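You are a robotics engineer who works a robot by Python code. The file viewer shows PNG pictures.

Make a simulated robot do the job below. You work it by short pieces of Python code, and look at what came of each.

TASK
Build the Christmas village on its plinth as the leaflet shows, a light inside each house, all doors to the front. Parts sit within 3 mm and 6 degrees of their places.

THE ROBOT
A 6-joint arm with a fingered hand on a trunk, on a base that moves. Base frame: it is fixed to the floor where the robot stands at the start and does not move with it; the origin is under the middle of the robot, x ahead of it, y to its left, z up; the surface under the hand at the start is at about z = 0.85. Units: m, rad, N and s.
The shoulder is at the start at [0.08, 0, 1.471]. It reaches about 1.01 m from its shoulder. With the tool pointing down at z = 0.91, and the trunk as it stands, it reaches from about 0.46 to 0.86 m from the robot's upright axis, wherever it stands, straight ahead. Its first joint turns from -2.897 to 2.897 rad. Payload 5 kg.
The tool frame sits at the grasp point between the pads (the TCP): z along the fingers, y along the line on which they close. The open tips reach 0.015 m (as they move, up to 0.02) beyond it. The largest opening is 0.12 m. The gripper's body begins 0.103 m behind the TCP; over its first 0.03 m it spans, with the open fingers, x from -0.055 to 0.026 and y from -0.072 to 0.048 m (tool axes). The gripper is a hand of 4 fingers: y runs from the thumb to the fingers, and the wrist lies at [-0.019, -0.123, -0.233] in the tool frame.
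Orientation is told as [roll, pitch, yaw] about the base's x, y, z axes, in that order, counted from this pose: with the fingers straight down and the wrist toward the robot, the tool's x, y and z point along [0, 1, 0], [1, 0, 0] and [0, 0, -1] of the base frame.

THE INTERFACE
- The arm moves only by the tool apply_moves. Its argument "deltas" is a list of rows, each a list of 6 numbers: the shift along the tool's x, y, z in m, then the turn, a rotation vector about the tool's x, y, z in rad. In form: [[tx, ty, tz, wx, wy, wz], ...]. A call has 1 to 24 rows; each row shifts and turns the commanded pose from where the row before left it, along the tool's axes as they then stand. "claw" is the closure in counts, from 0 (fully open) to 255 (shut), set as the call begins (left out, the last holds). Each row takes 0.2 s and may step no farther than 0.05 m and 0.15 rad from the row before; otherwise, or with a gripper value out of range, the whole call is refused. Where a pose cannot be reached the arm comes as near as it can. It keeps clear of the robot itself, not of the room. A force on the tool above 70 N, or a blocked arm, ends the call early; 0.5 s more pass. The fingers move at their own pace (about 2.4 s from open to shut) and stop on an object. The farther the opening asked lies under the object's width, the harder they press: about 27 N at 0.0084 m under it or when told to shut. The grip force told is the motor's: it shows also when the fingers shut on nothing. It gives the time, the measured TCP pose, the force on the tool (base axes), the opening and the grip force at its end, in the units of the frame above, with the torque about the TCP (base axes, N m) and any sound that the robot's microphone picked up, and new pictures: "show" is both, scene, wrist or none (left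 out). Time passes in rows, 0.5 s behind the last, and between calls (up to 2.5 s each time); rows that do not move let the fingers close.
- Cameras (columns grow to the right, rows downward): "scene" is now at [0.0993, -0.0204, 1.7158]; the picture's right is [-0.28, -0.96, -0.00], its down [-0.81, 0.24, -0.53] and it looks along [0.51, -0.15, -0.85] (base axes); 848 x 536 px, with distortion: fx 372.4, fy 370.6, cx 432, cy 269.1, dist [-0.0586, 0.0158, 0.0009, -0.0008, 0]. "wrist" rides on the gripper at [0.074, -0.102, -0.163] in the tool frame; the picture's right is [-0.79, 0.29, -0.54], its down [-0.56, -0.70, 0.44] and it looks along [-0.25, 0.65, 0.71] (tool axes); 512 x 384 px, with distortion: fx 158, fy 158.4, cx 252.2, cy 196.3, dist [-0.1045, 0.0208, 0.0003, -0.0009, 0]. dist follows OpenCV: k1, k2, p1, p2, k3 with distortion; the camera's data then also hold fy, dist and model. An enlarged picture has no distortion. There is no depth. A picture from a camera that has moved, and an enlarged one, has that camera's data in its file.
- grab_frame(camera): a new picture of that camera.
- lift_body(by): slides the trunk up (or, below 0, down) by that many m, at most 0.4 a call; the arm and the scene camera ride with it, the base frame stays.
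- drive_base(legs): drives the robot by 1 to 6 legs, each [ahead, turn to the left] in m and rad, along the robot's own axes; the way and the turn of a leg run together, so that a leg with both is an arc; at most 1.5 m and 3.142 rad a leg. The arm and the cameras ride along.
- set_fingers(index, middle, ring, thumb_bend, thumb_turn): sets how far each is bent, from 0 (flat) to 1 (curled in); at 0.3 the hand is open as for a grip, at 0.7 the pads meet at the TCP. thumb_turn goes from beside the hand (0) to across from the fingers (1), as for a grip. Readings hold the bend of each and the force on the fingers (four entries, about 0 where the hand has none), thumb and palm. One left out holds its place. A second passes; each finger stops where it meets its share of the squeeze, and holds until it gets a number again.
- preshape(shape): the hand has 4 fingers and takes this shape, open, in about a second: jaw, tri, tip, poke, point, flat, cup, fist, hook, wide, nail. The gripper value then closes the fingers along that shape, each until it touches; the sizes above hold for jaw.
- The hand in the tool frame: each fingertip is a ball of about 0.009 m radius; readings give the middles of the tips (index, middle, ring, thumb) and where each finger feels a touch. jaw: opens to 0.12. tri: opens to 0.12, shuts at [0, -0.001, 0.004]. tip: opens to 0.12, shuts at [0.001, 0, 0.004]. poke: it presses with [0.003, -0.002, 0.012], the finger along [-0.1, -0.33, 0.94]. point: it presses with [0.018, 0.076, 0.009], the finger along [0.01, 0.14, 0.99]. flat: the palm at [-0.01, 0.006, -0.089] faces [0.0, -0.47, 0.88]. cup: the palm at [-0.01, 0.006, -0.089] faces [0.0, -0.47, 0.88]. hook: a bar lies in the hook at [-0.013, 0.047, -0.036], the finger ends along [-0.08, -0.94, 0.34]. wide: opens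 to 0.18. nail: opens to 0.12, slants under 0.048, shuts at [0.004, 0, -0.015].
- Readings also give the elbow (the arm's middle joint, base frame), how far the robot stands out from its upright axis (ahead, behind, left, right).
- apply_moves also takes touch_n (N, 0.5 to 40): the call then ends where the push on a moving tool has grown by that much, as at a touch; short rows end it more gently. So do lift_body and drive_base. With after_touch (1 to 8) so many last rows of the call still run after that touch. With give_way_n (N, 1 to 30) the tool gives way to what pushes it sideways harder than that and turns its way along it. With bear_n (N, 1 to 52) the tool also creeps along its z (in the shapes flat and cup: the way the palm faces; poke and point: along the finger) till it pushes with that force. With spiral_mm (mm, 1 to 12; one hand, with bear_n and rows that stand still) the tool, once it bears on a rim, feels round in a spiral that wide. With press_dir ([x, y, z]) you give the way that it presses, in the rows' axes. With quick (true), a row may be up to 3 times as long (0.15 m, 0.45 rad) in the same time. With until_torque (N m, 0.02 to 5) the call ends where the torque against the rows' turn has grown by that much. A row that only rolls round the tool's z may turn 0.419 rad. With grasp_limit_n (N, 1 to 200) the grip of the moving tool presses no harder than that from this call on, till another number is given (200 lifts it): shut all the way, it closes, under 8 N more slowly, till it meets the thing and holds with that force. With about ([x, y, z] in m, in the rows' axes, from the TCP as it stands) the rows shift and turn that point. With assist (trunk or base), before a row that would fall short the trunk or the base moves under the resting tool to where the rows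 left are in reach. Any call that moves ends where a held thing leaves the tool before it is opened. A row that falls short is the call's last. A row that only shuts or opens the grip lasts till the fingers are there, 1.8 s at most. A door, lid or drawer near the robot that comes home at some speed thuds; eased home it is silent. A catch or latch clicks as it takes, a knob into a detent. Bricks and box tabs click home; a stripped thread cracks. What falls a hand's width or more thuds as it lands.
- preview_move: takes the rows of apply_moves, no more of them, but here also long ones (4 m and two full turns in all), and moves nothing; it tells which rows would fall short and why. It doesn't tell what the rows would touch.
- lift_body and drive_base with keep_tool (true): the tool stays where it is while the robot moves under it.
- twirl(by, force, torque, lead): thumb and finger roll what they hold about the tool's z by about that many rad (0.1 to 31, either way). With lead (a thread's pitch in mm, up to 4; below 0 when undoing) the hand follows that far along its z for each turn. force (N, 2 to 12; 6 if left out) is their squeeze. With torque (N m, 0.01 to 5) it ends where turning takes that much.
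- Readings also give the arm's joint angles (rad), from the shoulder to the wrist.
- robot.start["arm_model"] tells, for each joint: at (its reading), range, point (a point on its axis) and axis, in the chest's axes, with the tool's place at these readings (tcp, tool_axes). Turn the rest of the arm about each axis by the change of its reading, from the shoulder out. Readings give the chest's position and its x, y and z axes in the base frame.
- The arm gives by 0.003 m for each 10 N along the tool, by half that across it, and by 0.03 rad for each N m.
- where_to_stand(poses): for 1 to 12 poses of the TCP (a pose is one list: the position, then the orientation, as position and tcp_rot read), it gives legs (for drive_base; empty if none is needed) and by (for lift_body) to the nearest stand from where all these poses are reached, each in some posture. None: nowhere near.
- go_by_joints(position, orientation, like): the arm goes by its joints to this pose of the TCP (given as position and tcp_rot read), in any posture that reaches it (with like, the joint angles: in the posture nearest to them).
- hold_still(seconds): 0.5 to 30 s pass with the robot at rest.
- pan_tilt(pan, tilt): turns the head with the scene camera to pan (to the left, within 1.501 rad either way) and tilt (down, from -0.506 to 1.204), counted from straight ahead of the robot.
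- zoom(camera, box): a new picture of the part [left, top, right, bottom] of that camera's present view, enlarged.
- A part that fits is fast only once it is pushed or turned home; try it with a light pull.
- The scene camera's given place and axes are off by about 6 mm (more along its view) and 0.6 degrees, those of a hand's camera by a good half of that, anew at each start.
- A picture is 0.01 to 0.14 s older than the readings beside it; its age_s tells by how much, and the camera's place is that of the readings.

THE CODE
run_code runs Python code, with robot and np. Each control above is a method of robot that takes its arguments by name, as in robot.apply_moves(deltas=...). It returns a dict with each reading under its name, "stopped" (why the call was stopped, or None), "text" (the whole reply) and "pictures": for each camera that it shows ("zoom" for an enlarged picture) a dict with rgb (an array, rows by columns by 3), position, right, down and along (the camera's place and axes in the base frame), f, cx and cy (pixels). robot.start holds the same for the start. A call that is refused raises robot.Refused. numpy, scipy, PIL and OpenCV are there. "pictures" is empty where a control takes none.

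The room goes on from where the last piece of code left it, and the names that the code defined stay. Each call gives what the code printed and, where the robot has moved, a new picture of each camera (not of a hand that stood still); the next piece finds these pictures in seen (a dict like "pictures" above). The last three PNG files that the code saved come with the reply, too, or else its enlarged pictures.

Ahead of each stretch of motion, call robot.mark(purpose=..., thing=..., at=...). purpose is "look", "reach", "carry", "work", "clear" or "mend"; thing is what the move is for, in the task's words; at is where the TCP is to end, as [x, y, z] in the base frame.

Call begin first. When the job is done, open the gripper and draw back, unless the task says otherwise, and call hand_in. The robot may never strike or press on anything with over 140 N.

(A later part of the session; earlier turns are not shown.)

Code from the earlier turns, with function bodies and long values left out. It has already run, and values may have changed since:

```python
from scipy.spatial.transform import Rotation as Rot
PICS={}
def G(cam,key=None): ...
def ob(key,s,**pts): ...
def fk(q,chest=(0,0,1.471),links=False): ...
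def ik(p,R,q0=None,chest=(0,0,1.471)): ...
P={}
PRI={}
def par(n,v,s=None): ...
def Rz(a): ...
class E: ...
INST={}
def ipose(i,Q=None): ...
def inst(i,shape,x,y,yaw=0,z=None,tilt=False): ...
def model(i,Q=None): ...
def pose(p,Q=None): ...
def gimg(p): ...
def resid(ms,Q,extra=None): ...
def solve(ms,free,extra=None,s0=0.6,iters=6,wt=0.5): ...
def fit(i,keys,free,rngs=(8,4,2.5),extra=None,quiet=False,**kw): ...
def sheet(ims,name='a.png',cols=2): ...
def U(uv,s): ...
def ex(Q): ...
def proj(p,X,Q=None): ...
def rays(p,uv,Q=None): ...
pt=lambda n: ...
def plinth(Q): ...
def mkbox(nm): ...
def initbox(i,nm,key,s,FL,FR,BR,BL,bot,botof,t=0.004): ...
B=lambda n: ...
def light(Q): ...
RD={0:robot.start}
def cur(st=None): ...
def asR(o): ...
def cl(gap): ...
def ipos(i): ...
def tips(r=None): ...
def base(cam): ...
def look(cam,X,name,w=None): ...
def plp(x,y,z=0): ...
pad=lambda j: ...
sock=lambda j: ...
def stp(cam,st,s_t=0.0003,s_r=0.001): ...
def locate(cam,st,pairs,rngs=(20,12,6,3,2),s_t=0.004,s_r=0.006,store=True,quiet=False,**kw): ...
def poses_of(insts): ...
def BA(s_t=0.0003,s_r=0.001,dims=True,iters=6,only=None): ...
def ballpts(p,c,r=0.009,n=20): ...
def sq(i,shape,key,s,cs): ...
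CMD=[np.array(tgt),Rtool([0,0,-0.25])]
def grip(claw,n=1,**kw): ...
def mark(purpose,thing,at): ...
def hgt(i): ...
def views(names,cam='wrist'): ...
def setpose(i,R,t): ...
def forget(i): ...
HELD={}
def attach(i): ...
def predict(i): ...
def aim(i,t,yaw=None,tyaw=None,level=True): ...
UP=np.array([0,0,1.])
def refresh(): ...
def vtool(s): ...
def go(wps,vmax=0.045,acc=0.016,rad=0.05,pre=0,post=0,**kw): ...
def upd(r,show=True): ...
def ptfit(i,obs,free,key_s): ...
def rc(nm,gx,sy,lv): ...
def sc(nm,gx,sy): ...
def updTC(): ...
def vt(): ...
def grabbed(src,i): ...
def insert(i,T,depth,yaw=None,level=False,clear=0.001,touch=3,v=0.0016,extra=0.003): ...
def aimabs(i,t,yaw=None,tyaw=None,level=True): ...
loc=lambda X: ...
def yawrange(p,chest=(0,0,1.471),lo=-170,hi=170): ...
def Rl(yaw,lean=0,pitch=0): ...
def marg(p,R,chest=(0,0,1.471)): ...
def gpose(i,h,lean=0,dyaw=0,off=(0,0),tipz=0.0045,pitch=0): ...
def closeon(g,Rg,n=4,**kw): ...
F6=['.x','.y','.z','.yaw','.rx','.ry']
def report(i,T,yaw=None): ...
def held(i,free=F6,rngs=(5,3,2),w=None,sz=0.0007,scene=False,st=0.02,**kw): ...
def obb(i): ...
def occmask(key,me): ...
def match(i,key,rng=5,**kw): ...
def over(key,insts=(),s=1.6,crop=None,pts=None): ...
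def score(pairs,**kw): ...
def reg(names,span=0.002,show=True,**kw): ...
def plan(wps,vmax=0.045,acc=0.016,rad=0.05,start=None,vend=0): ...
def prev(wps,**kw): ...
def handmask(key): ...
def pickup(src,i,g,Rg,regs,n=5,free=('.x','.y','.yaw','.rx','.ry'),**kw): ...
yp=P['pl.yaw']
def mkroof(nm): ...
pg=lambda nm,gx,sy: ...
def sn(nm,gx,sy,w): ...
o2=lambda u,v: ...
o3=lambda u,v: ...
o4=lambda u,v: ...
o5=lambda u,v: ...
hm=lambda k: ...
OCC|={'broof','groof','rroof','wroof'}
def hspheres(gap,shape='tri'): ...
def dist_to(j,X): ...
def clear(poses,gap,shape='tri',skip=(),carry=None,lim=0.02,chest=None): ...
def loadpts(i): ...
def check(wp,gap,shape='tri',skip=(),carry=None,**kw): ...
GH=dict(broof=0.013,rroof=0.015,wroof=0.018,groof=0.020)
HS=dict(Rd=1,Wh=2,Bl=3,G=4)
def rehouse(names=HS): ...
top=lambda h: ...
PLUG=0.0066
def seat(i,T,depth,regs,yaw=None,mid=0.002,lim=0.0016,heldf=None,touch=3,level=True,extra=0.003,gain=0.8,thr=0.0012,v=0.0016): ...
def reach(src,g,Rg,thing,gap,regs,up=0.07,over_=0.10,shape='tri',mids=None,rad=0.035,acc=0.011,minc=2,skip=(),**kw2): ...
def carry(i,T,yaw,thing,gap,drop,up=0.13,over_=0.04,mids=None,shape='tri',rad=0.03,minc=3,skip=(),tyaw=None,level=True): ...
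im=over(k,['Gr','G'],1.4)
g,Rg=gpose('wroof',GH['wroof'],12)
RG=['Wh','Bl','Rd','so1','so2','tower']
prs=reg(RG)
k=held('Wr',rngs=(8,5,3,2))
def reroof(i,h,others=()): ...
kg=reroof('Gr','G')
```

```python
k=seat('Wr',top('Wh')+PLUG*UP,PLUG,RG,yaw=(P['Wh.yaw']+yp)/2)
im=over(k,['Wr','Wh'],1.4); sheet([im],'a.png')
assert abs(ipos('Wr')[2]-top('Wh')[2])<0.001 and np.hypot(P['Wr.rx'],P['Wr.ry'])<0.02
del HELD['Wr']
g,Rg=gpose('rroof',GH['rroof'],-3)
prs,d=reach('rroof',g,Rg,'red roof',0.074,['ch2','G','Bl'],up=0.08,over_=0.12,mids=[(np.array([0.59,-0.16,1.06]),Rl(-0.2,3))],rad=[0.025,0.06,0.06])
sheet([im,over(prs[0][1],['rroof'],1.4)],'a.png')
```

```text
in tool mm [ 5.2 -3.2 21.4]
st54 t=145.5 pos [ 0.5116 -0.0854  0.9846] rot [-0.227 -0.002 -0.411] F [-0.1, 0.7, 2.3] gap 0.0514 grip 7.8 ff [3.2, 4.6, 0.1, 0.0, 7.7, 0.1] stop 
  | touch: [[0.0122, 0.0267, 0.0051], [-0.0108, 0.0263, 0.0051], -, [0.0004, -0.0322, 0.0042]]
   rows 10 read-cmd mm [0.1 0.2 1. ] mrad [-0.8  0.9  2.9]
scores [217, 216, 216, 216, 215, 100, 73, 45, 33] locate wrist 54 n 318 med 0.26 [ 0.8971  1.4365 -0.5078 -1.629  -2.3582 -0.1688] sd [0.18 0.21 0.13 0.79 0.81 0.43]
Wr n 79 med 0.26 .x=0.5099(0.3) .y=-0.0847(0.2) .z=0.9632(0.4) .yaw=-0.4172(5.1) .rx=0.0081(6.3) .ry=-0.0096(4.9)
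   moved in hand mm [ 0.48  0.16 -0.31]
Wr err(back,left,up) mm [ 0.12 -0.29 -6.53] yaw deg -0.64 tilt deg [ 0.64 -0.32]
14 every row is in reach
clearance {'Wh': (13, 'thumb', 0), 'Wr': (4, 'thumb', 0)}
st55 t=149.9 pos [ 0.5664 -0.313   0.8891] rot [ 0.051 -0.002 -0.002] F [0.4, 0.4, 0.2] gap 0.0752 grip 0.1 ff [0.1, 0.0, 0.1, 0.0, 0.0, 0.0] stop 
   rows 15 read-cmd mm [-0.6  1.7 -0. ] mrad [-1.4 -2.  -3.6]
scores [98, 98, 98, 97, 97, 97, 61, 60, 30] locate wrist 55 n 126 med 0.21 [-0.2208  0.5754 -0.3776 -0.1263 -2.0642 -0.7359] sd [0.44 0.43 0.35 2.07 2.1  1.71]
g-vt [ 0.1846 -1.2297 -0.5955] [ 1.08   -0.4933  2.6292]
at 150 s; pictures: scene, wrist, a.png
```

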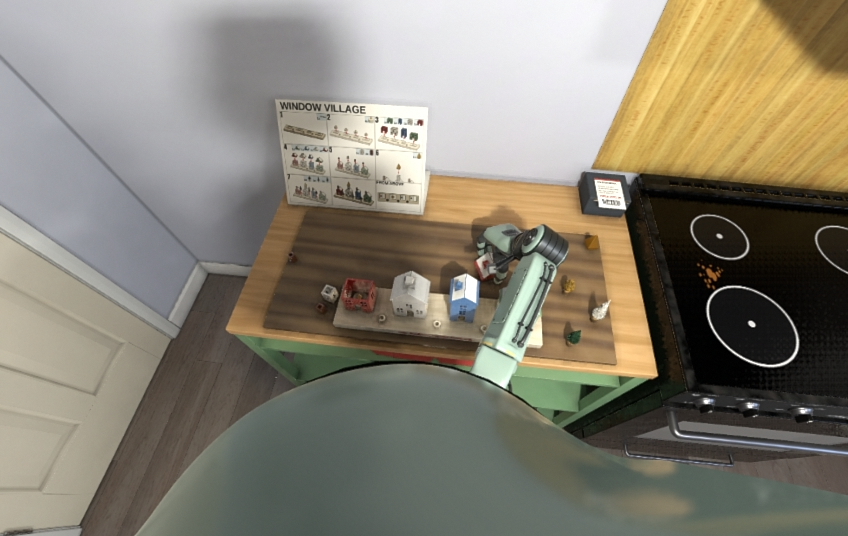

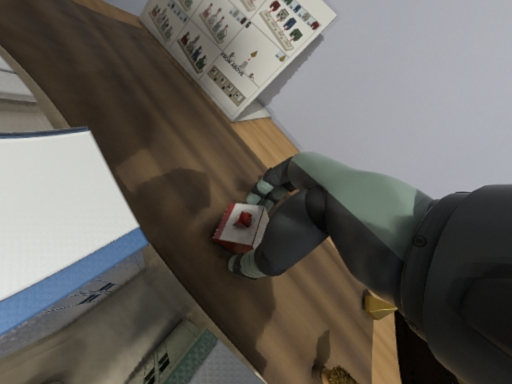

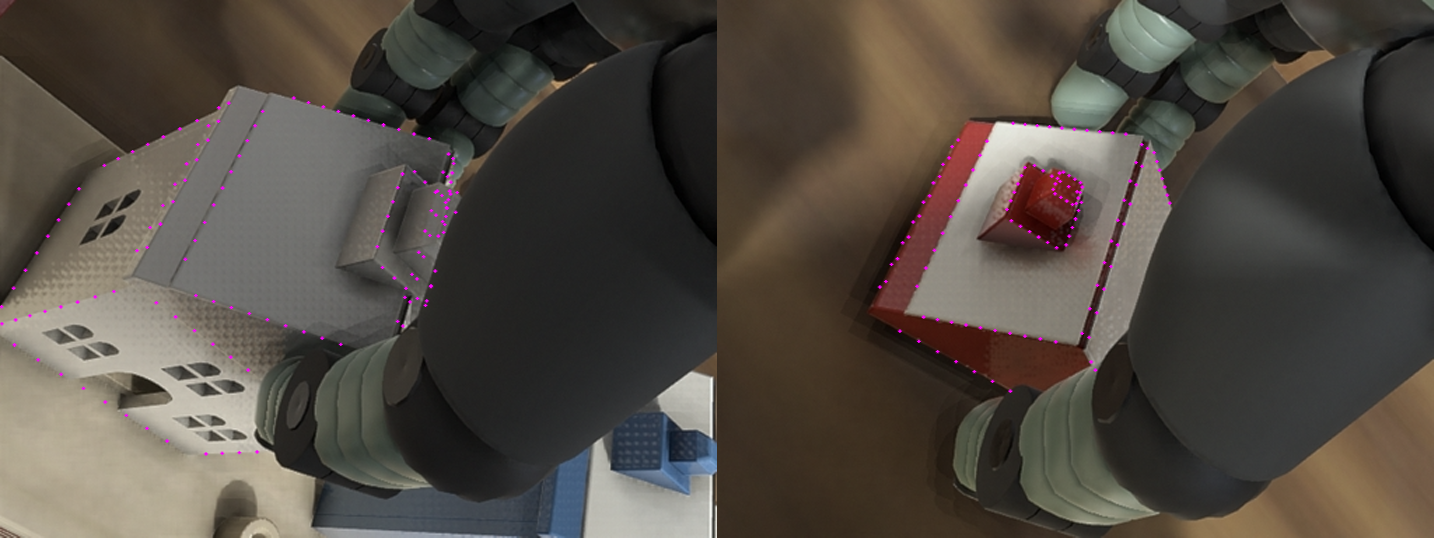

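```python
look('wrist',np.array([0.559,-0.612,0.89]),'spire',w=70)
k1=reroof('Wr','Wh'); k2=reroof('Br','Bl')
k=pickup('rroof','Rr_',g,Rg,['G','Br'],n=5)
carry('Rr_',top('Rd')+(PLUG+0.005)*UP,P['Rd.yaw'],'red roof',0.058,0.0116,up=0.09,over_=0.05,mids=lambda p,R:[(np.array([0.645,-0.06,1.03]),R)],rad=[0.05,0.08,0.028])
RG=['Rd','Wh','so1','so2','tower','ch1']
prs=reg(RG); k=held('Rr_',rngs=(8,5,3,2)); report('Rr_',top('Rd')+PLUG*UP,P['Rd.yaw'])
sheet([over(k,['Rr_','Rd'],1.4),over(k1,['Wr','Wh','Br','Bl'],1)],'a.png')
```

```text
Wh err(back,left,up) mm [-0.31 -0.36 -5.3 ] yaw deg -1.25 tilt deg [0. 0.]
Wr n 132 med 0.38 .x=0.5096(0.1) .y=-0.0849(0.1) .yaw=-0.4173(2.5)
Wr err(back,left,up) mm [ 0.09 -0.33  0.  ] yaw deg 0.27 tilt deg [0. 0.]
Bl err(back,left,up) mm [ 0.19 -0.4  -5.3 ] yaw deg 0.22 tilt deg [0. 0.]
Br n 143 med 0.32 .x=0.4630(0.1) .y=-0.1970(0.0) .yaw=-0.3966(2.5)
Br err(back,left,up) mm [0.34 0.26 0.  ] yaw deg -0.02 tilt deg [0. 0.]
corr [ 0.1846 -1.2297 -0.5955] [ 1.08   -0.4933  2.6292]
st56 t=151.6 pos [ 0.5673 -0.3158  0.889 ] rot [ 0.051 -0.002 -0.002] F [0.5, -0.2, -0.2] gap 0.0513 grip 7.8 ff [3.5, 4.4, 0.1, 0.1, 7.8, 0.0] stop 
  | mean force: [0.21, -0.07, 0.1] | touch: [[0.0116, 0.0272, 0.0049], [-0.0109, 0.0258, 0.0047], -, [0.0004, -0.0314, 0.0036]]
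   rows 6 read-cmd mm [0.1 0.2 0.5] mrad [-2.4 -1.5 -6.3]
scores [0, 0, 0, 0, 0, 0, 0, 0, 0] locate wrist 56 n 0 med 0.00 [0. 0. 0. 0. 0. 0.] sd [1.5 1.5 1.5 3.  3.  3. ]
Rr_ n 107 med 0.25 .x=0.5648(0.2) .y=-0.3149(0.1) .yaw=-0.0218(3.9) .rx=-0.0028(3.5) .ry=0.0242(5.3)
  shift [-2.2243 -0.3688  0.    ] -0.02338894115399149
in tool mm [-0.1 -2.6 19.4]
16 every row is in reach
clearance {'Wr': (20, 'load', 11), 'Rd': (5, 'load', 16)}
st57 t=155.1 pos [0.5604 0.0308 0.9773] rot [ 0.055 -0.027 -0.394] F [0.7, 0.0, -0.2] gap 0.0506 grip 7.8 ff [3.5, 4.5, 0.1, 0.0, 8.1, 0.1] stop 
  | touch: [[0.0102, 0.0267, 0.005], [-0.0106, 0.0259, 0.0052], -, [-0.0002, -0.0318, 0.0042]]
   rows 16 read-cmd mm [-0.1 -0.3  1.3] mrad [-0.2 -1.8  2.3]
scores [209, 209, 209, 209, 207, 78, 62, 58, 54] locate wrist 57 n 329 med 0.31 [ 1.4751  0.4166  0.4819  0.3654 -1.3758  0.4674] sd [0.32 0.34 0.21 1.33 1.09 0.44]
Rr_ n 117 med 0.22 .x=0.5586(0.2) .y=0.0334(0.2) .z=0.9579(0.3) .yaw=-0.3979(3.8) .rx=-0.0031(3.6) .ry=-0.0284(4.5)
   moved in hand mm [-0.32  0.55  0.3 ]
Rr_ err(back,left,up) mm [-0.9   0.67  6.05] yaw deg 1.04 tilt deg [ 0.47 -1.57]
at 155 s; pictures: scene, wrist, a.png
```

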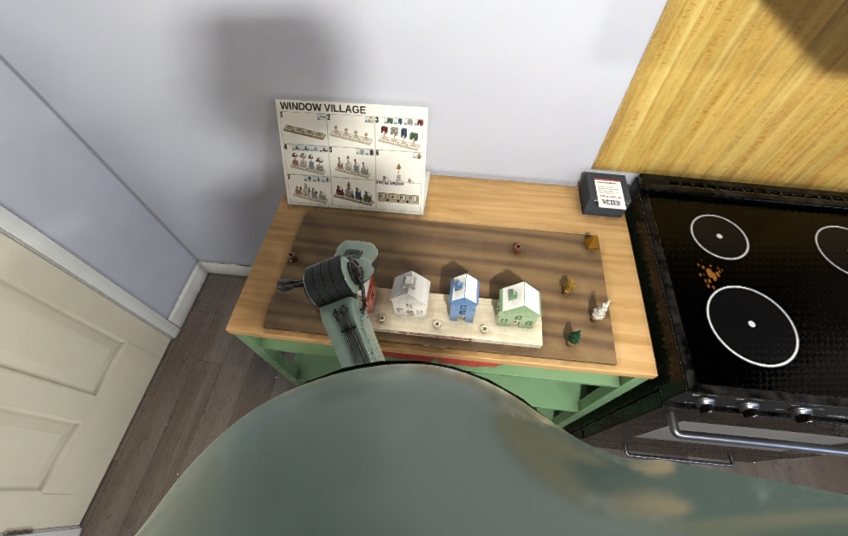

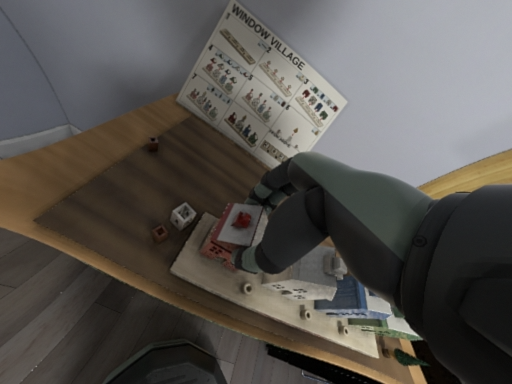

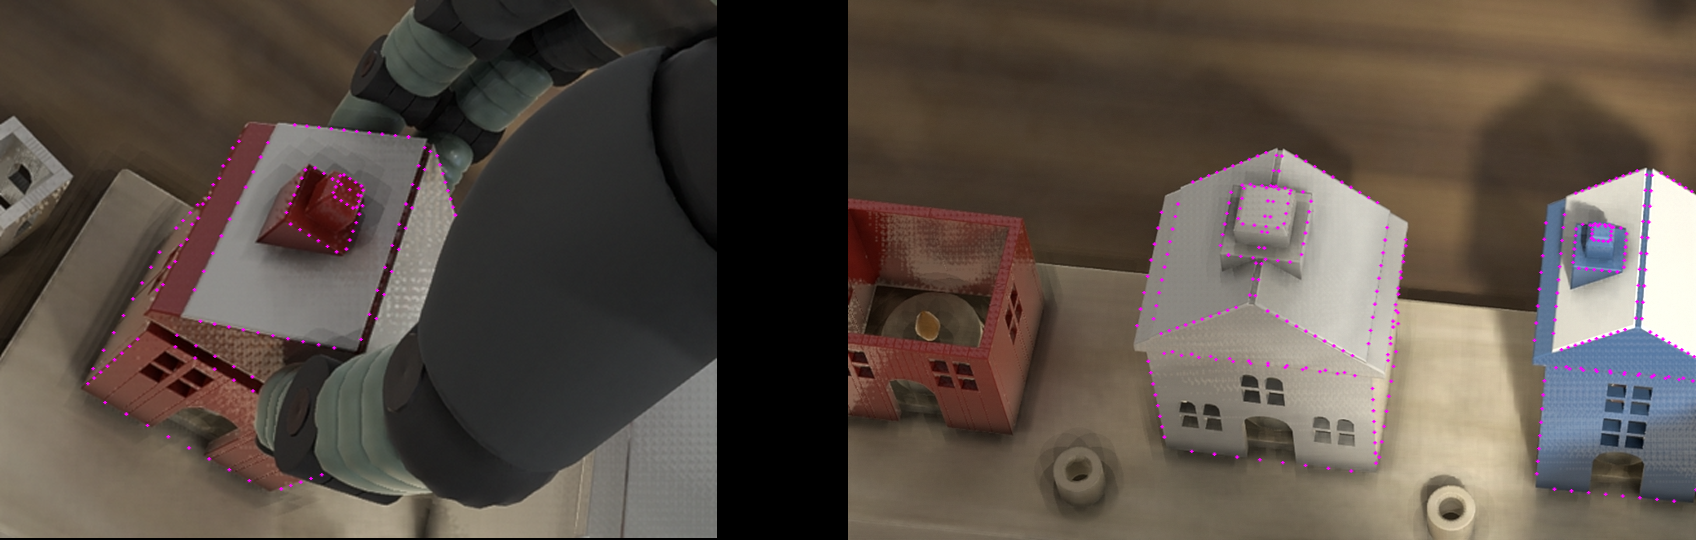

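```python
k=seat('Rr_',top('Rd')+PLUG*UP,PLUG,RG,yaw=(P['Rd.yaw']+yp)/2)
sheet([over(k,['Rr_','Rd'],1.4),over('w55_spire',[],1.4)],'a.png')
```

```text
in tool mm [ 0.7 -3.2 19.4]
st58 t=156.6 pos [0.5615 0.0306 0.9716] rot [ 0.044  0.003 -0.411] F [-0.5, 0.6, -0.6] gap 0.0506 grip 7.8 ff [3.5, 4.5, 0.0, 0.0, 8.1, 0.0] stop 
  | touch: [[0.0109, 0.0261, 0.005], [-0.0106, 0.0259, 0.004], -, [0.0002, -0.032, 0.0043]]
   rows 6 read-cmd mm [ 0.1  0.4 -0.3] mrad [-1.9  1.7 -4.7]
scores [208, 208, 208, 208, 85, 78, 71, 44, 44] locate wrist 58 n 330 med 0.32 [-0.8946  0.602  -0.144  -0.8973  0.239   0.6592] sd [0.31 0.33 0.21 1.33 1.08 0.44]
Rr_ n 116 med 0.20 .x=0.5593(0.2) .y=0.0329(0.2) .z=0.9532(0.3) .yaw=-0.4166(3.7) .rx=-0.0015(3.6) .ry=0.0005(4.5)
   moved in hand mm [0.   0.12 0.07]
Rr_ err(back,left,up) mm [-0.07  0.49  1.32] yaw deg -0.48 tilt deg [-0.09 -0.01]
in tool mm [ 0.5 -2.9 18.5]
st59 t=159.1 pos [0.5616 0.0294 0.9635] rot [ 0.044 -0.001 -0.401] F [-1.0, -0.3, 1.1] gap 0.0512 grip 8.0 ff [3.7, 4.3, 0.1, 0.1, 8.4, 0.1] stop stopped in row 9: the force on the tool changed by as much as was asked
  | touch: [[0.0106, 0.0258, 0.0048], [-0.0123, 0.0256, 0.0048], -, [0.0003, -0.032, 0.0042]]
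   rows 9 read-cmd mm [ 0.3 -0.4  0. ] mrad [-3.4 -2.  -3.1]
scores [202, 202, 202, 201, 77, 72, 47, 45, 32] locate wrist 59 n 325 med 0.30 [ 0.1476  1.0161  0.3476 -0.825   0.9913 -0.3773] sd [0.3  0.33 0.2  1.34 1.09 0.43]
Rr_ n 117 med 0.20 .x=0.5598(0.2) .y=0.0318(0.2) .z=0.9452(0.3) .yaw=-0.4055(3.7) .rx=-0.0017(3.5) .ry=-0.0035(4.6)
   moved in hand mm [-0.1  -0.27  0.01]
Rr_ err(back,left,up) mm [ 0.85 -0.39 -6.7 ] yaw deg 0.15 tilt deg [-0.01 -0.22]
at 159 s; pictures: scene, wrist, a.png
```

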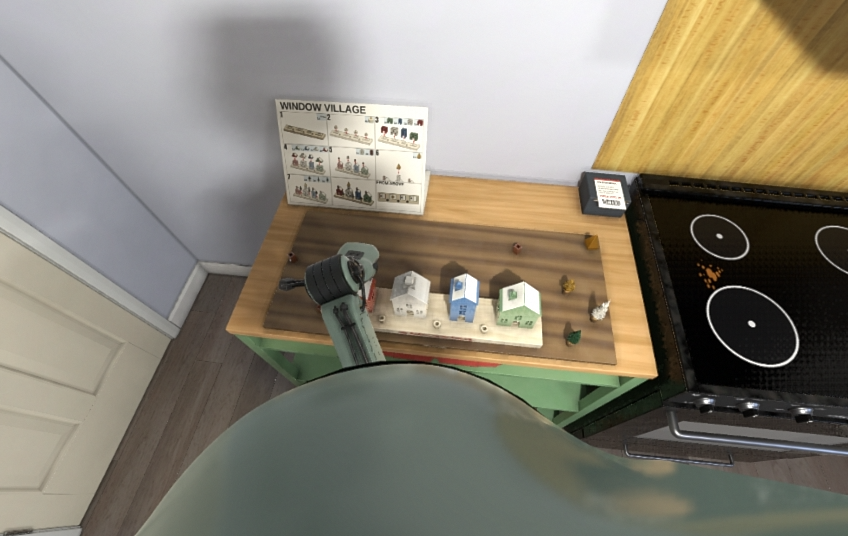

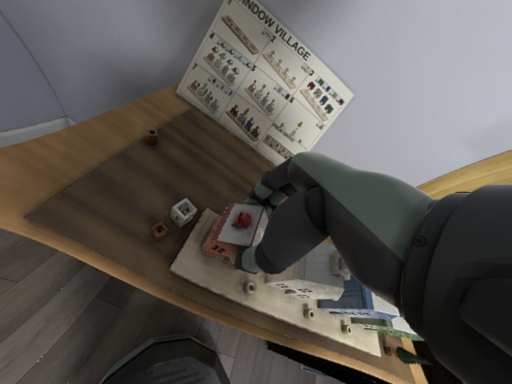

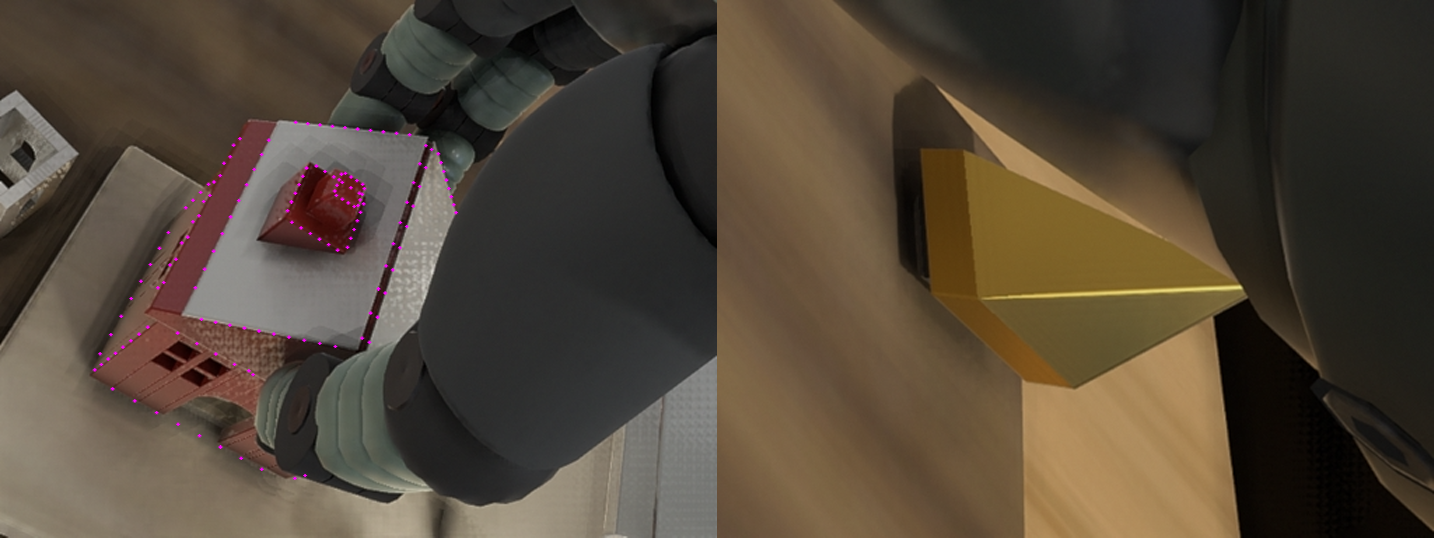

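```python
del HELD['Rr_']
def peg(roof): R,t=ipose(roof); s=INST[roof]; return t+R@np.array([0,P[s+'.py'],P[s+'.pz']])
for i,h,gap in (('tower',0.0325,0.035),('ch1',0.0195,0.028),('ch3',0.0195,0.03),('ch2',0.0195,0.03)):
    print(i,ipos(i),P[i+'.yaw'])
    for dy in ((0,) if i in('tower','ch1') else (0,np.pi/2)):
      for lean in (10,20,28):
        g,Rg=gpose(i,h,lean,dyaw=dy); print(' ',round(dy,1),lean,marg(g,Rg),'|',marg(g+.08*UP,Rg),end=' '); clear([(g,Rg)],gap,'tip',skip=(i,)+(('tower',) if i=='ch1' else ()),lim=0.03)
for rf,h in (('Wr',.036),('Rr_',.024),('Br',.024),('Gr',.024)):
    print(rf,peg(rf),[marg(peg(rf)+(h+.05)*UP,Rl(yp,l)) for l in (10,20,28)])
```

```text
tower [0.6042 0.1059 0.8632] -0.6966056296177122
  0 10 e0.0 el1.53 w-1.63 r-0.65 | e0.0 el1.71 w-1.80 r-0.67 clearance {'Rr_': (1, 'ring', 0), 'ch1': (1, 'thumb', 0), 'Rd': (10, 'ring', 0), 'pl': (5, 'fing', 0)}
  0 20 e0.0 el1.37 w-1.71 r-0.73 | e0.0 el1.56 w-1.87 r-0.76 clearance {'Rr_': (12, 'ring', 0), 'ch1': (1, 'thumb', 0), 'Rd': (22, 'ring', 0), 'pl': (5, 'fing', 0)}
  0 28 e0.0 el1.22 w-1.75 r-0.79 | e0.0 el1.42 w-1.91 r-0.83 clearance {'Rr_': (22, 'ring', 0), 'ch1': (1, 'thumb', 0), 'pl': (5, 'fing', 0)}
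ch1 [0.5719 0.1344 0.8632] -0.8059274475951775
  0 10 e0.0 el1.51 w-1.72 r-0.67 | e0.0 el1.69 w-1.89 r-0.71 clearance {'Rr_': (9, 'ring', 0), 'Rd': (13, 'ring', 0), 'pl': (14, 'fing', 0)}
  0 20 e0.0 el1.34 w-1.80 r-0.73 | e0.0 el1.53 w-1.96 r-0.78 clearance {'Rr_': (20, 'ring', 0), 'Rd': (24, 'ring', 0), 'pl': (14, 'fing', 0)}
  0 28 e0.0 el1.17 w-1.85 r-0.77 | e0.0 el1.38 w-2.00 r-0.83 clearance {'Rr_': (29, 'ring', 0), 'pl': (14, 'fing', 0)}
ch3 [0.7505 0.1905 0.8632] -1.1009555205859134
  0 10 e29.2 el0.21 w-1.36 r-0.66 | e4.2 el0.21 w-1.49 r-0.65 clearance {}
  0 20 e59.1 el0.21 w-1.44 r-0.65 | e34.9 el0.21 w-1.57 r-0.65 clearance {}
  0 28 e83.5 el0.21 w-1.50 r-0.65 | e59.8 el0.21 w-1.63 r-0.66 clearance {}
  1.6 10 e0.0 el1.14 w-0.98 r-0.02 | e0.0 el1.35 w-1.20 r-0.02 clearance {}
  1.6 20 e0.0 el1.15 w-0.95 r-0.24 | e0.0 el1.36 w-1.17 r-0.21 clearance {}
  1.6 28 e0.0 el1.13 w-0.93 r-0.43 | e0.0 el1.35 w-1.14 r-0.37 clearance {}
ch2 [ 0.6014 -0.405   0.8632] -1.1069460256596966
  0 10 e0.0 el1.18 w-1.21 r-0.50 | e0.0 el1.39 w-1.40 r-0.47 clearance {}
  0 20 e0.0 el1.04 w-1.26 r-0.65 | e0.0 el1.26 w-1.44 r-0.62 clearance {}
  0 28 e0.0 el0.88 w-1.28 r-0.77 | e0.0 el1.14 w-1.46 r-0.74 clearance {}
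  1.6 10 e0.0 el1.01 w-1.29 r0.60 | e0.0 el1.24 w-1.48 r0.57 clearance {'Gr': (28, 'cam', 0)}
  1.6 20 e0.0 el1.19 w-1.19 r0.56 | e0.0 el1.40 w-1.38 r0.53 clearance {'Gr': (0, 'cam', 0)}
  1.6 28 e0.0 el1.30 w-1.08 r0.54 | e0.0 el1.50 w-1.28 r0.50 clearance {'Gr': (-20, 'cam', 0), 'G': (26, 'cam', 0)}
Wr [ 0.5096 -0.0849  1.0068] ['e0.0 el2.38 w-1.91 r-0.36', 'e0.0 el2.32 w-1.91 r-0.57', 'e0.0 el2.27 w-1.90 r-0.73']
Rr_ [0.5663 0.0471 0.9773] ['e0.0 el2.11 w-1.83 r-0.53', 'e0.0 el2.02 w-1.87 r-0.70', 'e0.0 el1.93 w-1.89 r-0.82']
Br [ 0.4684 -0.1842  1.0105] ['e0.0 el2.42 w-1.84 r-0.15', 'e0.0 el2.40 w-1.81 r-0.37', 'e0.0 el2.37 w-1.78 r-0.54']
Gr [ 0.4216 -0.295   0.9921] ['e0.0 el2.33 w-1.76 r0.09', 'e0.0 el2.35 w-1.69 r-0.12', 'e0.0 el2.35 w-1.62 r-0.28']
at 159 s; pictures: none, as the robot has not moved
```

```python
g,Rg=gpose('tower',0.033,25,off=(0.0007,0),tipz=0.004)
mark('reach','church tower',g)
wp=[(CMD[0]+0.075*UP,CMD[1]),(g+np.array([0.0,0.012,0.115]),Rl(-0.6,22))]; kw=dict(rad=0.03,acc=0.012,vmax=0.04)
ok,c=check(wp,0.074,'tri',skip=('tower',),**kw); assert ok and all(v[0]>2 for v in c.values())
clear([(wp[-1][0],wp[-1][1])],0.12,'tri',lim=0.04)
go(wp,pre=1,claw=cl(0.074),**kw)
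r=upd(robot.preshape(shape='tip')); r['cmd']=tuple(CMD); print(r['fingertips'])
wp=[(g+0.06*UP,Rg),(g+0.022*UP,Rg)]; kw=dict(rad=0.02,acc=0.006,vmax=0.013)
ok,c=check(wp,0.08,'tip',skip=('tower',),**kw); assert ok and all(v[0]>2 for v in c.values())
r=go(wp,claw=cl(0.034),**kw); print(r['fingertips'])
_hm1=handmask
prs=reg(['tower','ch1','ch3','Rd','so1'])
print('g-vt',(g-vt()[0])*1000,Rot.from_matrix(Rg@vt()[1].T).as_rotvec()*1000)
k=look('wrist',ipos('tower')+.04*UP,'tw',w=110); T=tips()
ks=look('scene',ipos('tower')+.04*UP,'tw')
sheet([over(k,['tower','ch1'],1.5,pts=np.vstack([ballpts(PICS[k],c) for c in T[[0,3]]])),over(ks,['tower','Rr_'],1.05)],'a.png')
```

```text
9 every row is in reach
clearance {'Rr_': (4, 'thumb', 1), 'Rd': (11, 'thumb', 0)}
clearance {}
st60 t=162.5 pos [0.6053 0.1195 1.0142] rot [-0.386  0.002 -0.6  ] F [0.8, -0.8, -0.8] gap 0.0747 grip 0.0 ff [0.0, 0.0, 0.0, 0.0, 0.0, 0.0] stop 
   rows 10 read-cmd mm [-0.5  0.7 -0.6] mrad [-0.5  2.8  0. ]
st61 t=163.4 pos [0.6052 0.1193 1.0142] rot [-0.384  0.002 -0.6  ] F [-0.6, 0.7, -0.2] gap 0.1139 grip 0.0 ff [0.1, 0.0, 0.0, 0.1, 0.0, 0.0] stop 
[[0.001, 0.069, 0.0036], [-0.0117, -0.0032, -0.0538], [-0.0331, -0.008, -0.0649], [-0.0001, -0.0702, 0.0016]]
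10 every row is in reach
clearance {'Rr_': (18, 'ring', 10), 'ch1': (19, 'thumb', 10)}
st62 t=165.9 pos [0.6068 0.1071 0.9196] rot [-0.432  0.001 -0.697] F [0.0, 0.2, 0.1] gap 0.0349 grip 0.0 ff [0.0, 0.0, 0.0, 0.1, 0.1, 0.1] stop 
   rows 10 read-cmd mm [ 1.   0.3 -2.2] mrad [ 4.  -2.  -0.4]
[[0.0007, 0.0232, 0.0039], [-0.0115, -0.0054, -0.0575], [-0.0333, -0.0075, -0.0671], [0.0001, -0.0249, 0.0032]]
scores [251, 251, 251, 249, 108, 87, 83, 79, 74] locate wrist 62 n 374 med 0.28 [ 0.6957 -0.2201  0.0447  0.5498 -0.3629 -1.6458] sd [0.16 0.24 0.06 0.94 0.81 0.47]
g-vt [ -0.6832  -0.8126 -21.2512] [-2.8885  1.2076 -0.4186]
at 166 s; pictures: scene, wrist, a.png
```

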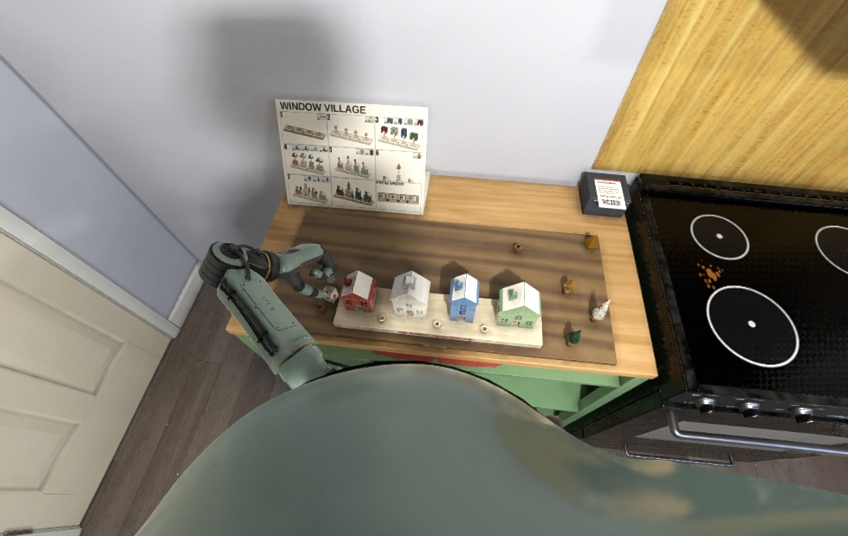

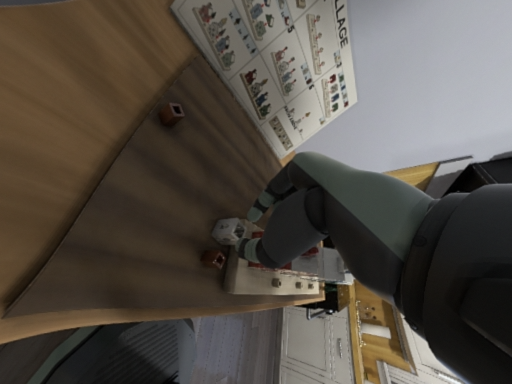

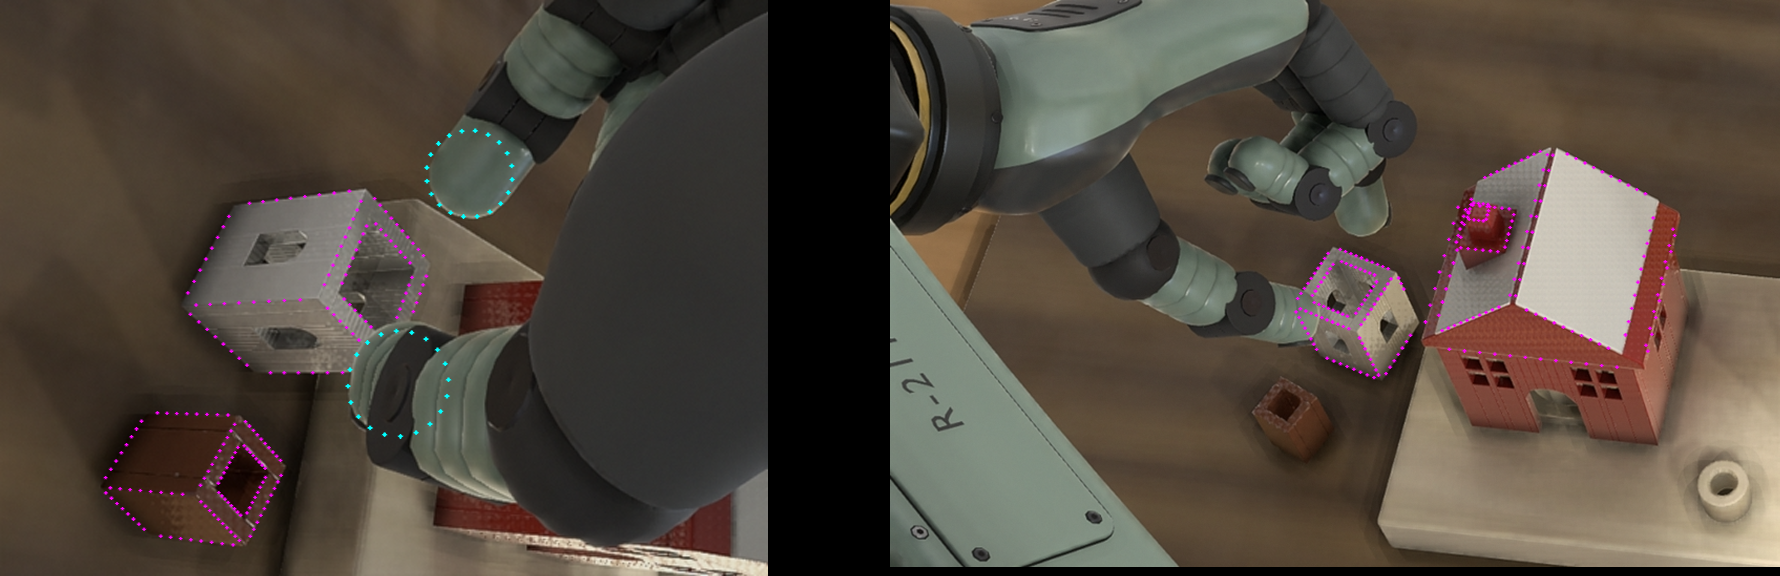

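```python
def handmask(key):
    p=PICS[key]; r=RD[p['st']]; m1=_hm1(key); return m1
g,Rg=gpose('tower',0.033,25,off=(0.001,0),tipz=0.0037)
p,R=vt(); d=g-p
r=go([(CMD[0]+d*[1,1,0.3],Rg@R.T@CMD[1]),(CMD[0]+d,Rg@R.T@CMD[1])],vmax=0.005,acc=0.003,rad=0.003,claw=cl(0.038)); print(r['fingertips'])
prs=reg(['tower','ch1','ch3','Rd','so1']); print('g-vt',(g-vt()[0])*1000)
assert np.linalg.norm(g-vt()[0])<0.003 and max(r['finger forces'])<0.5
r=grip(255,grasp_limit_n=6)
def grabfit(src,i,regs,w=80,scene=True):
    prs=reg(regs); INST[i]=INST[src]; setpose(i,*ipose(src)); OCC.discard(src); par(i+'.rx',0,0.03);par(i+'.ry',0,0.03)
    ks=[look('wrist',ipos(i)+hgt(i)/2*UP,i,w=w)]
    fit(i,ks,['.x','.y','.yaw','.rx','.ry'],rngs=(8,4,2)); print('  shift',(ipos(i)-ipos(src))*1000,P[i+'.yaw']-P[src+'.yaw']); attach(i); OCC.add(i); return ks[0]
k=grabfit('tower','To',['ch1','ch3','Rd','so1'])
ks=look('scene',ipos('To')+.02*UP,'To')
sheet([over(k,['To'],1.5),over(ks,['To'],1.05)],'a.png')
```

```text
st63 t=167.4 pos [0.6058 0.1057 0.9018] rot [-0.443 -0.005 -0.697] F [-0.8, -0.1, -0.5] gap 0.0394 grip 0.0 ff [0.0, 0.0, 0.1, 0.0, 0.1, 0.0] stop 
   rows 6 read-cmd mm [0.6 0.  1.5] mrad [-5.4 -0.8  0. ]
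[[0.0009, 0.0266, 0.0044], [-0.0117, -0.0053, -0.0564], [-0.033, -0.008, -0.0645], [0.0, -0.0286, 0.0029]]
scores [219, 219, 218, 218, 94, 79, 75, 70, 69] locate wrist 63 n 368 med 0.36 [-0.503   0.1007  0.0847 -0.9399 -2.6181 -0.7429] sd [0.14 0.22 0.05 0.94 0.76 0.42]
g-vt [ 0.8716  0.6499 -0.9378]
st64 t=169.1 pos [0.6059 0.1057 0.9019] rot [-0.441 -0.003 -0.697] F [0.5, -0.3, -0.2] gap 0.0248 grip 6.0 ff [4.3, 0.0, 0.1, 0.0, 4.2, 0.0] stop 
  | mean force: [0.14, 0.07, -0.05] | touch: [[0.0014, 0.0128, 0.0034], -, -, [-0.0001, -0.0134, 0.0031]]
   tips [[0.0013, 0.0203, 0.005], [-0.0116, -0.0034, -0.0632], [-0.0329, -0.0074, -0.0724], [-0.0001, -0.0215, 0.0043]]
scores [170, 170, 170, 170, 107, 64, 64, 59, 58] locate wrist 64 n 276 med 0.30 [-0.4224  0.012   0.0521 -1.4599 -2.699  -0.6496] sd [0.15 0.24 0.05 1.   0.8  0.45]
To n 76 med 0.25 .x=0.6039(0.1) .y=0.1060(0.1) .yaw=-0.6816(4.7) .rx=0.0371(3.8) .ry=0.0317(3.6)
  shift [-0.2974  0.0868  0.    ] 0.015011521435922992
in tool mm [15.6 -1.9 35.5]
at 169 s; pictures: scene, wrist, a.png
```

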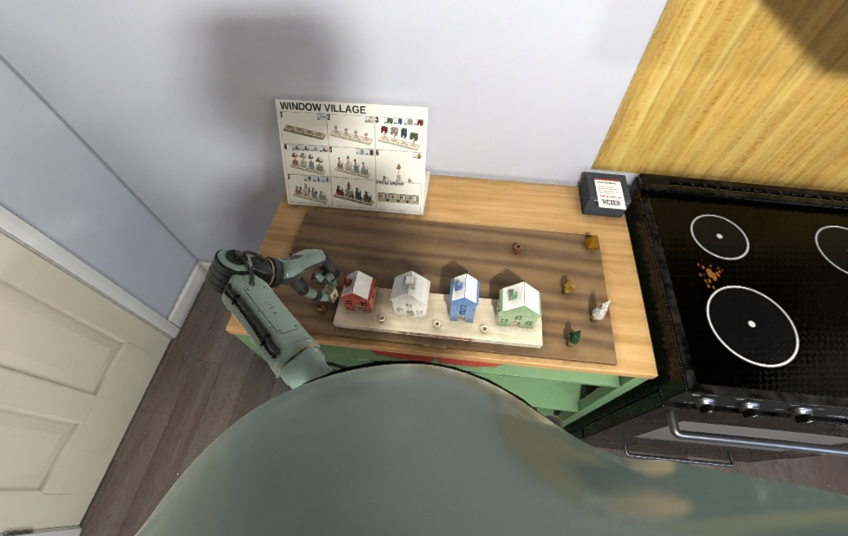

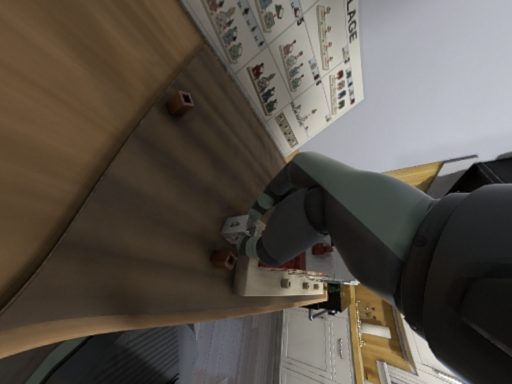

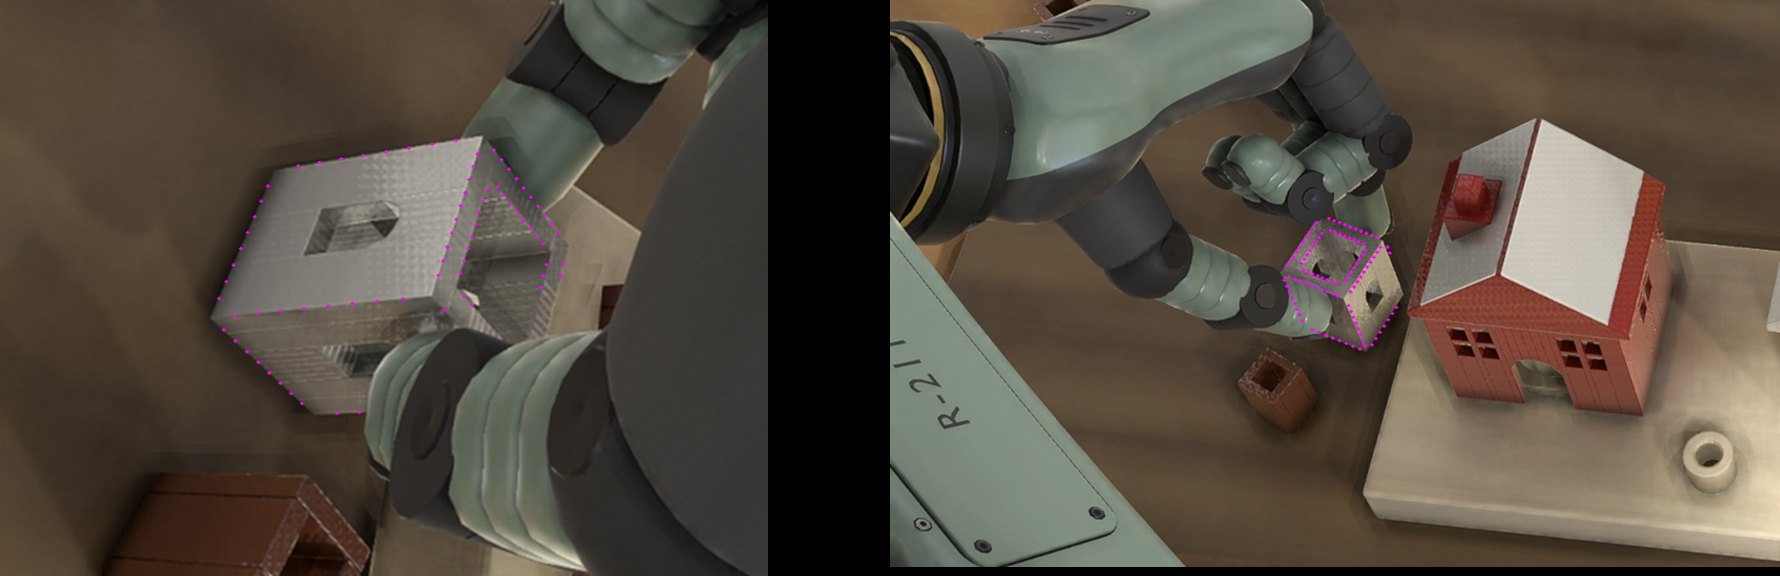

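```python
PH=0.0105
def heldsm(i,rngs=(6,4,2.5,2),scene=True,**kw):
    return held(i,rngs=rngs,scene=scene,sz=0.001,st=0.06,**kw)
T=peg('Wr')+PH*UP
carry('To',T+0.006*UP,P['Wr.yaw'],'church tower',0.026,0.0165,up=0.06,over_=0.025,shape='tip',level=False,mids=lambda p,R:[(np.array([0.60,0.085,1.06]),Rl(-0.45,25))],rad=[0.03,0.05,0.015],minc=1)
RG=['Wr','Wh','Rr_','Rd','so1','so2','ch1']
prs=reg(RG); k=heldsm('To',scene=False); report('To',T,P['Wr.yaw'])
ks=look('scene',ipos('To')+.01*UP,'To')
sheet([over(k,['To','Wr'],1.5),over(ks,['To','Wr'],1.05)],'a.png')
```

```text
13 every row is in reach
clearance {'Rr_': (14, 'load', 5), 'Wr': (6, 'load', 13), 'ch1': (6, 'thumb', 0), 'pl': (3, 'load', 0)}
st65 t=172.2 pos [ 0.5098 -0.084   1.0619] rot [-0.441 -0.001 -0.434] F [1.3, -0.8, -0.8] gap 0.023 grip 5.7 ff [4.6, 0.0, 0.0, 0.1, 4.6, 0.1] stop 
  | touch: [[0.0011, 0.0134, 0.0046], -, -, [-0.0002, -0.0134, 0.0026]]
   rows 13 read-cmd mm [-1.1  0.7  1.1] mrad [ 0.1 -0.2 -1.5]
scores [236, 236, 234, 211, 210, 206, 202, 168, 103] locate wrist 65 n 438 med 0.43 [-0.3432  0.0029  0.3402  0.1912  2.3803 -1.3308] sd [0.12 0.2  0.14 0.66 0.59 0.44]
To n 77 med 0.19 .x=0.5090(0.1) .y=-0.0851(0.3) .z=1.0249(0.3) .yaw=-0.4285(4.8) .rx=0.0153(3.8) .ry=0.0352(3.8)
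   moved in hand mm [0.32 0.18 0.13]
To err(back,left,up) mm [-0.51 -0.47  7.59] yaw deg -0.64 tilt deg [0.02 2.2 ]
at 172 s; pictures: scene, wrist, a.png
```

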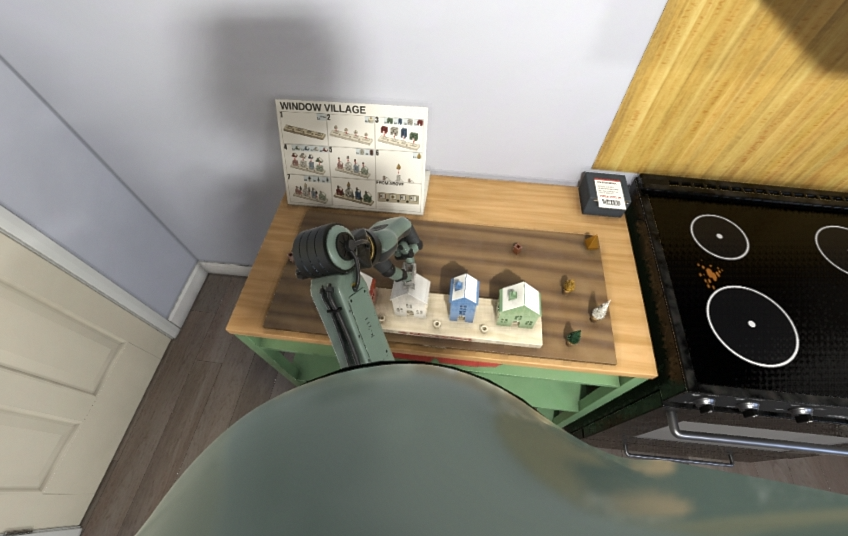

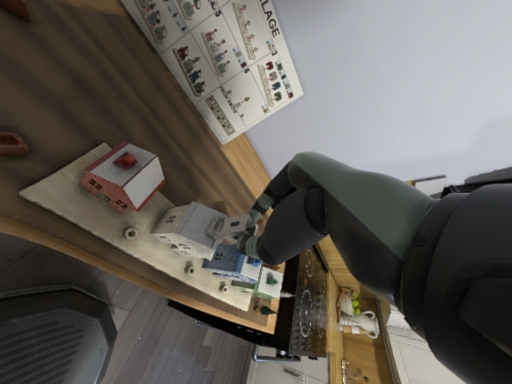

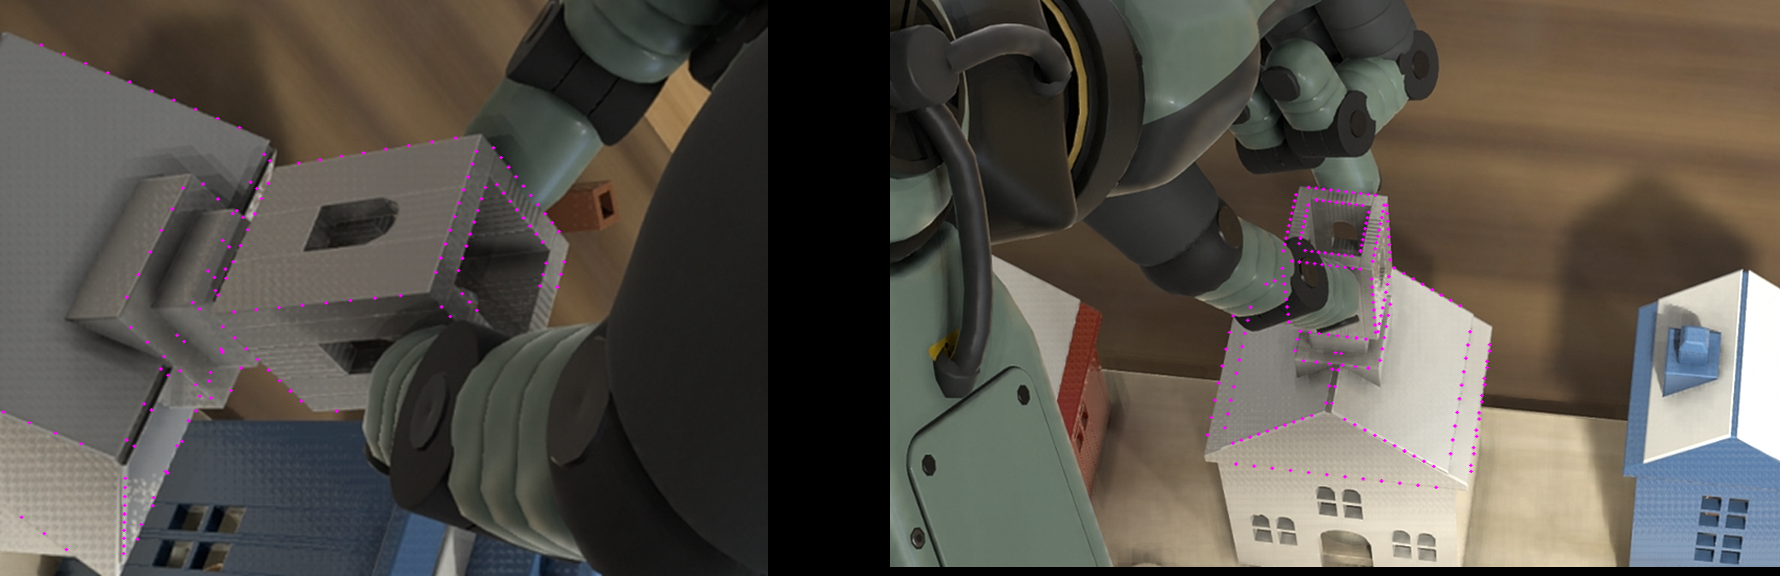

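```python
P['Rr_.rx']=P['Rr_.ry']=0; P['Rr_.z']=top('Rd')[2]
fit('Rd',['s62_tw'],['.x','.y','.yaw'],rngs=(3,2),quiet=True,mask=None,notags=['top','in']); fit('Rr_',['s62_tw'],['.x','.y','.yaw'],rngs=(3,2),quiet=True,mask=None); forget('Rd');forget('Rr_'); report('Rd',pad(1)); report('Rr_',top('Rd'),P['Rd.yaw'])
prs=reg(RG); k=heldsm('To'); report('To',T,P['Wr.yaw'])
k=seat('To',T,PH,RG,yaw=(P['Wr.yaw']+yp)/2,heldf=lambda:heldsm('To'),touch=2.5)
ks=look('scene',ipos('To')+.01*UP,'To')
sheet([over(k,['To','Wr'],1.5),over(ks,['To','Wr'],1.05)],'a.png')
```

```text
Rd err(back,left,up) mm [ 0.3  -0.48 -5.3 ] yaw deg -0.75 tilt deg [0. 0.]
Rr_ err(back,left,up) mm [ 0.12 -0.73  0.  ] yaw deg 0.15 tilt deg [0. 0.]
scores [233, 232, 231, 212, 194, 187, 161, 132, 103] locate wrist 65 n 433 med 0.43 [ 0.2967  0.4294  1.0938  0.7741 -0.5458 -0.6038] sd [0.12 0.19 0.14 0.62 0.58 0.43]
To n 172 med 0.25 .x=0.5090(0.1) .y=-0.0856(0.1) .z=1.0245(0.1) .yaw=-0.4283(3.6) .rx=0.0161(2.7) .ry=0.0324(3.1)
   moved in hand mm [0.35 0.25 0.22]
To err(back,left,up) mm [-0.29 -0.94  7.22] yaw deg -0.63 tilt deg [0.13 2.07]
in tool mm [14.3 -0.1 34.6]
st66 t=174.1 pos [ 0.5097 -0.0823  1.0564] rot [-0.445 -0.041 -0.414] F [-1.0, 0.1, -0.4] gap 0.023 grip 5.7 ff [4.6, 0.1, 0.0, 0.0, 4.5, 0.0] stop 
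  | touch: [[0.0012, 0.013, 0.0047], -, -, [-0.0003, -0.0134, 0.0029]]
   rows 7 read-cmd mm [-0.5  1.2  0.8] mrad [-4.2 -2.5 -1.3]
scores [227, 226, 226, 226, 224, 148, 69, 69, 44] locate wrist 66 n 417 med 0.43 [ 0.4016  1.5681 -0.3127 -2.1333 -0.8073  2.2399] sd [0.12 0.19 0.14 0.63 0.62 0.44]
To n 176 med 0.22 .x=0.5098(0.1) .y=-0.0836(0.1) .z=1.0192(0.1) .yaw=-0.4056(3.5) .rx=-0.0008(2.6) .ry=0.0015(2.9)
   moved in hand mm [0.   0.07 0.01]
To err(back,left,up) mm [-0.3   1.2   1.94] yaw deg 0.18 tilt deg [-0.08  0.06]
in tool mm [14.9 -0.9 34. ]
st67 t=176.6 pos [ 0.5105 -0.0844  1.0439] rot [-0.445 -0.041 -0.414] F [0.5, -0.5, 0.7] gap 0.023 grip 5.7 ff [4.9, 0.0, 0.0, 0.0, 4.6, 0.0] stop stopped in row 10: the force on the tool changed by as much as was asked
  | touch: [[0.0011, 0.0132, 0.0053], -, -, [-0.0004, -0.0134, 0.0029]]
   rows 11 read-cmd mm [0.5 0.2 0. ] mrad [-4.2 -2.4  1.8]
scores [201, 195, 193, 192, 173, 172, 155, 131, 95] locate wrist 67 n 380 med 0.48 [-0.1462  0.1394  1.219  -1.0329 -1.2453  0.887 ] sd [0.12 0.19 0.14 0.65 0.64 0.46]
To n 174 med 0.34 .x=0.5099(0.1) .y=-0.0850(0.1) .z=1.0071(0.1) .yaw=-0.4093(3.8) .rx=0.0124(3.0) .ry=0.0022(3.2)
   moved in hand mm [-0.02  0.34  0.19]
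To err(back,left,up) mm [  0.26  -0.05 -10.17] yaw deg -0.04 tilt deg [0.61 0.4 ]
at 177 s; pictures: scene, wrist, a.png
```

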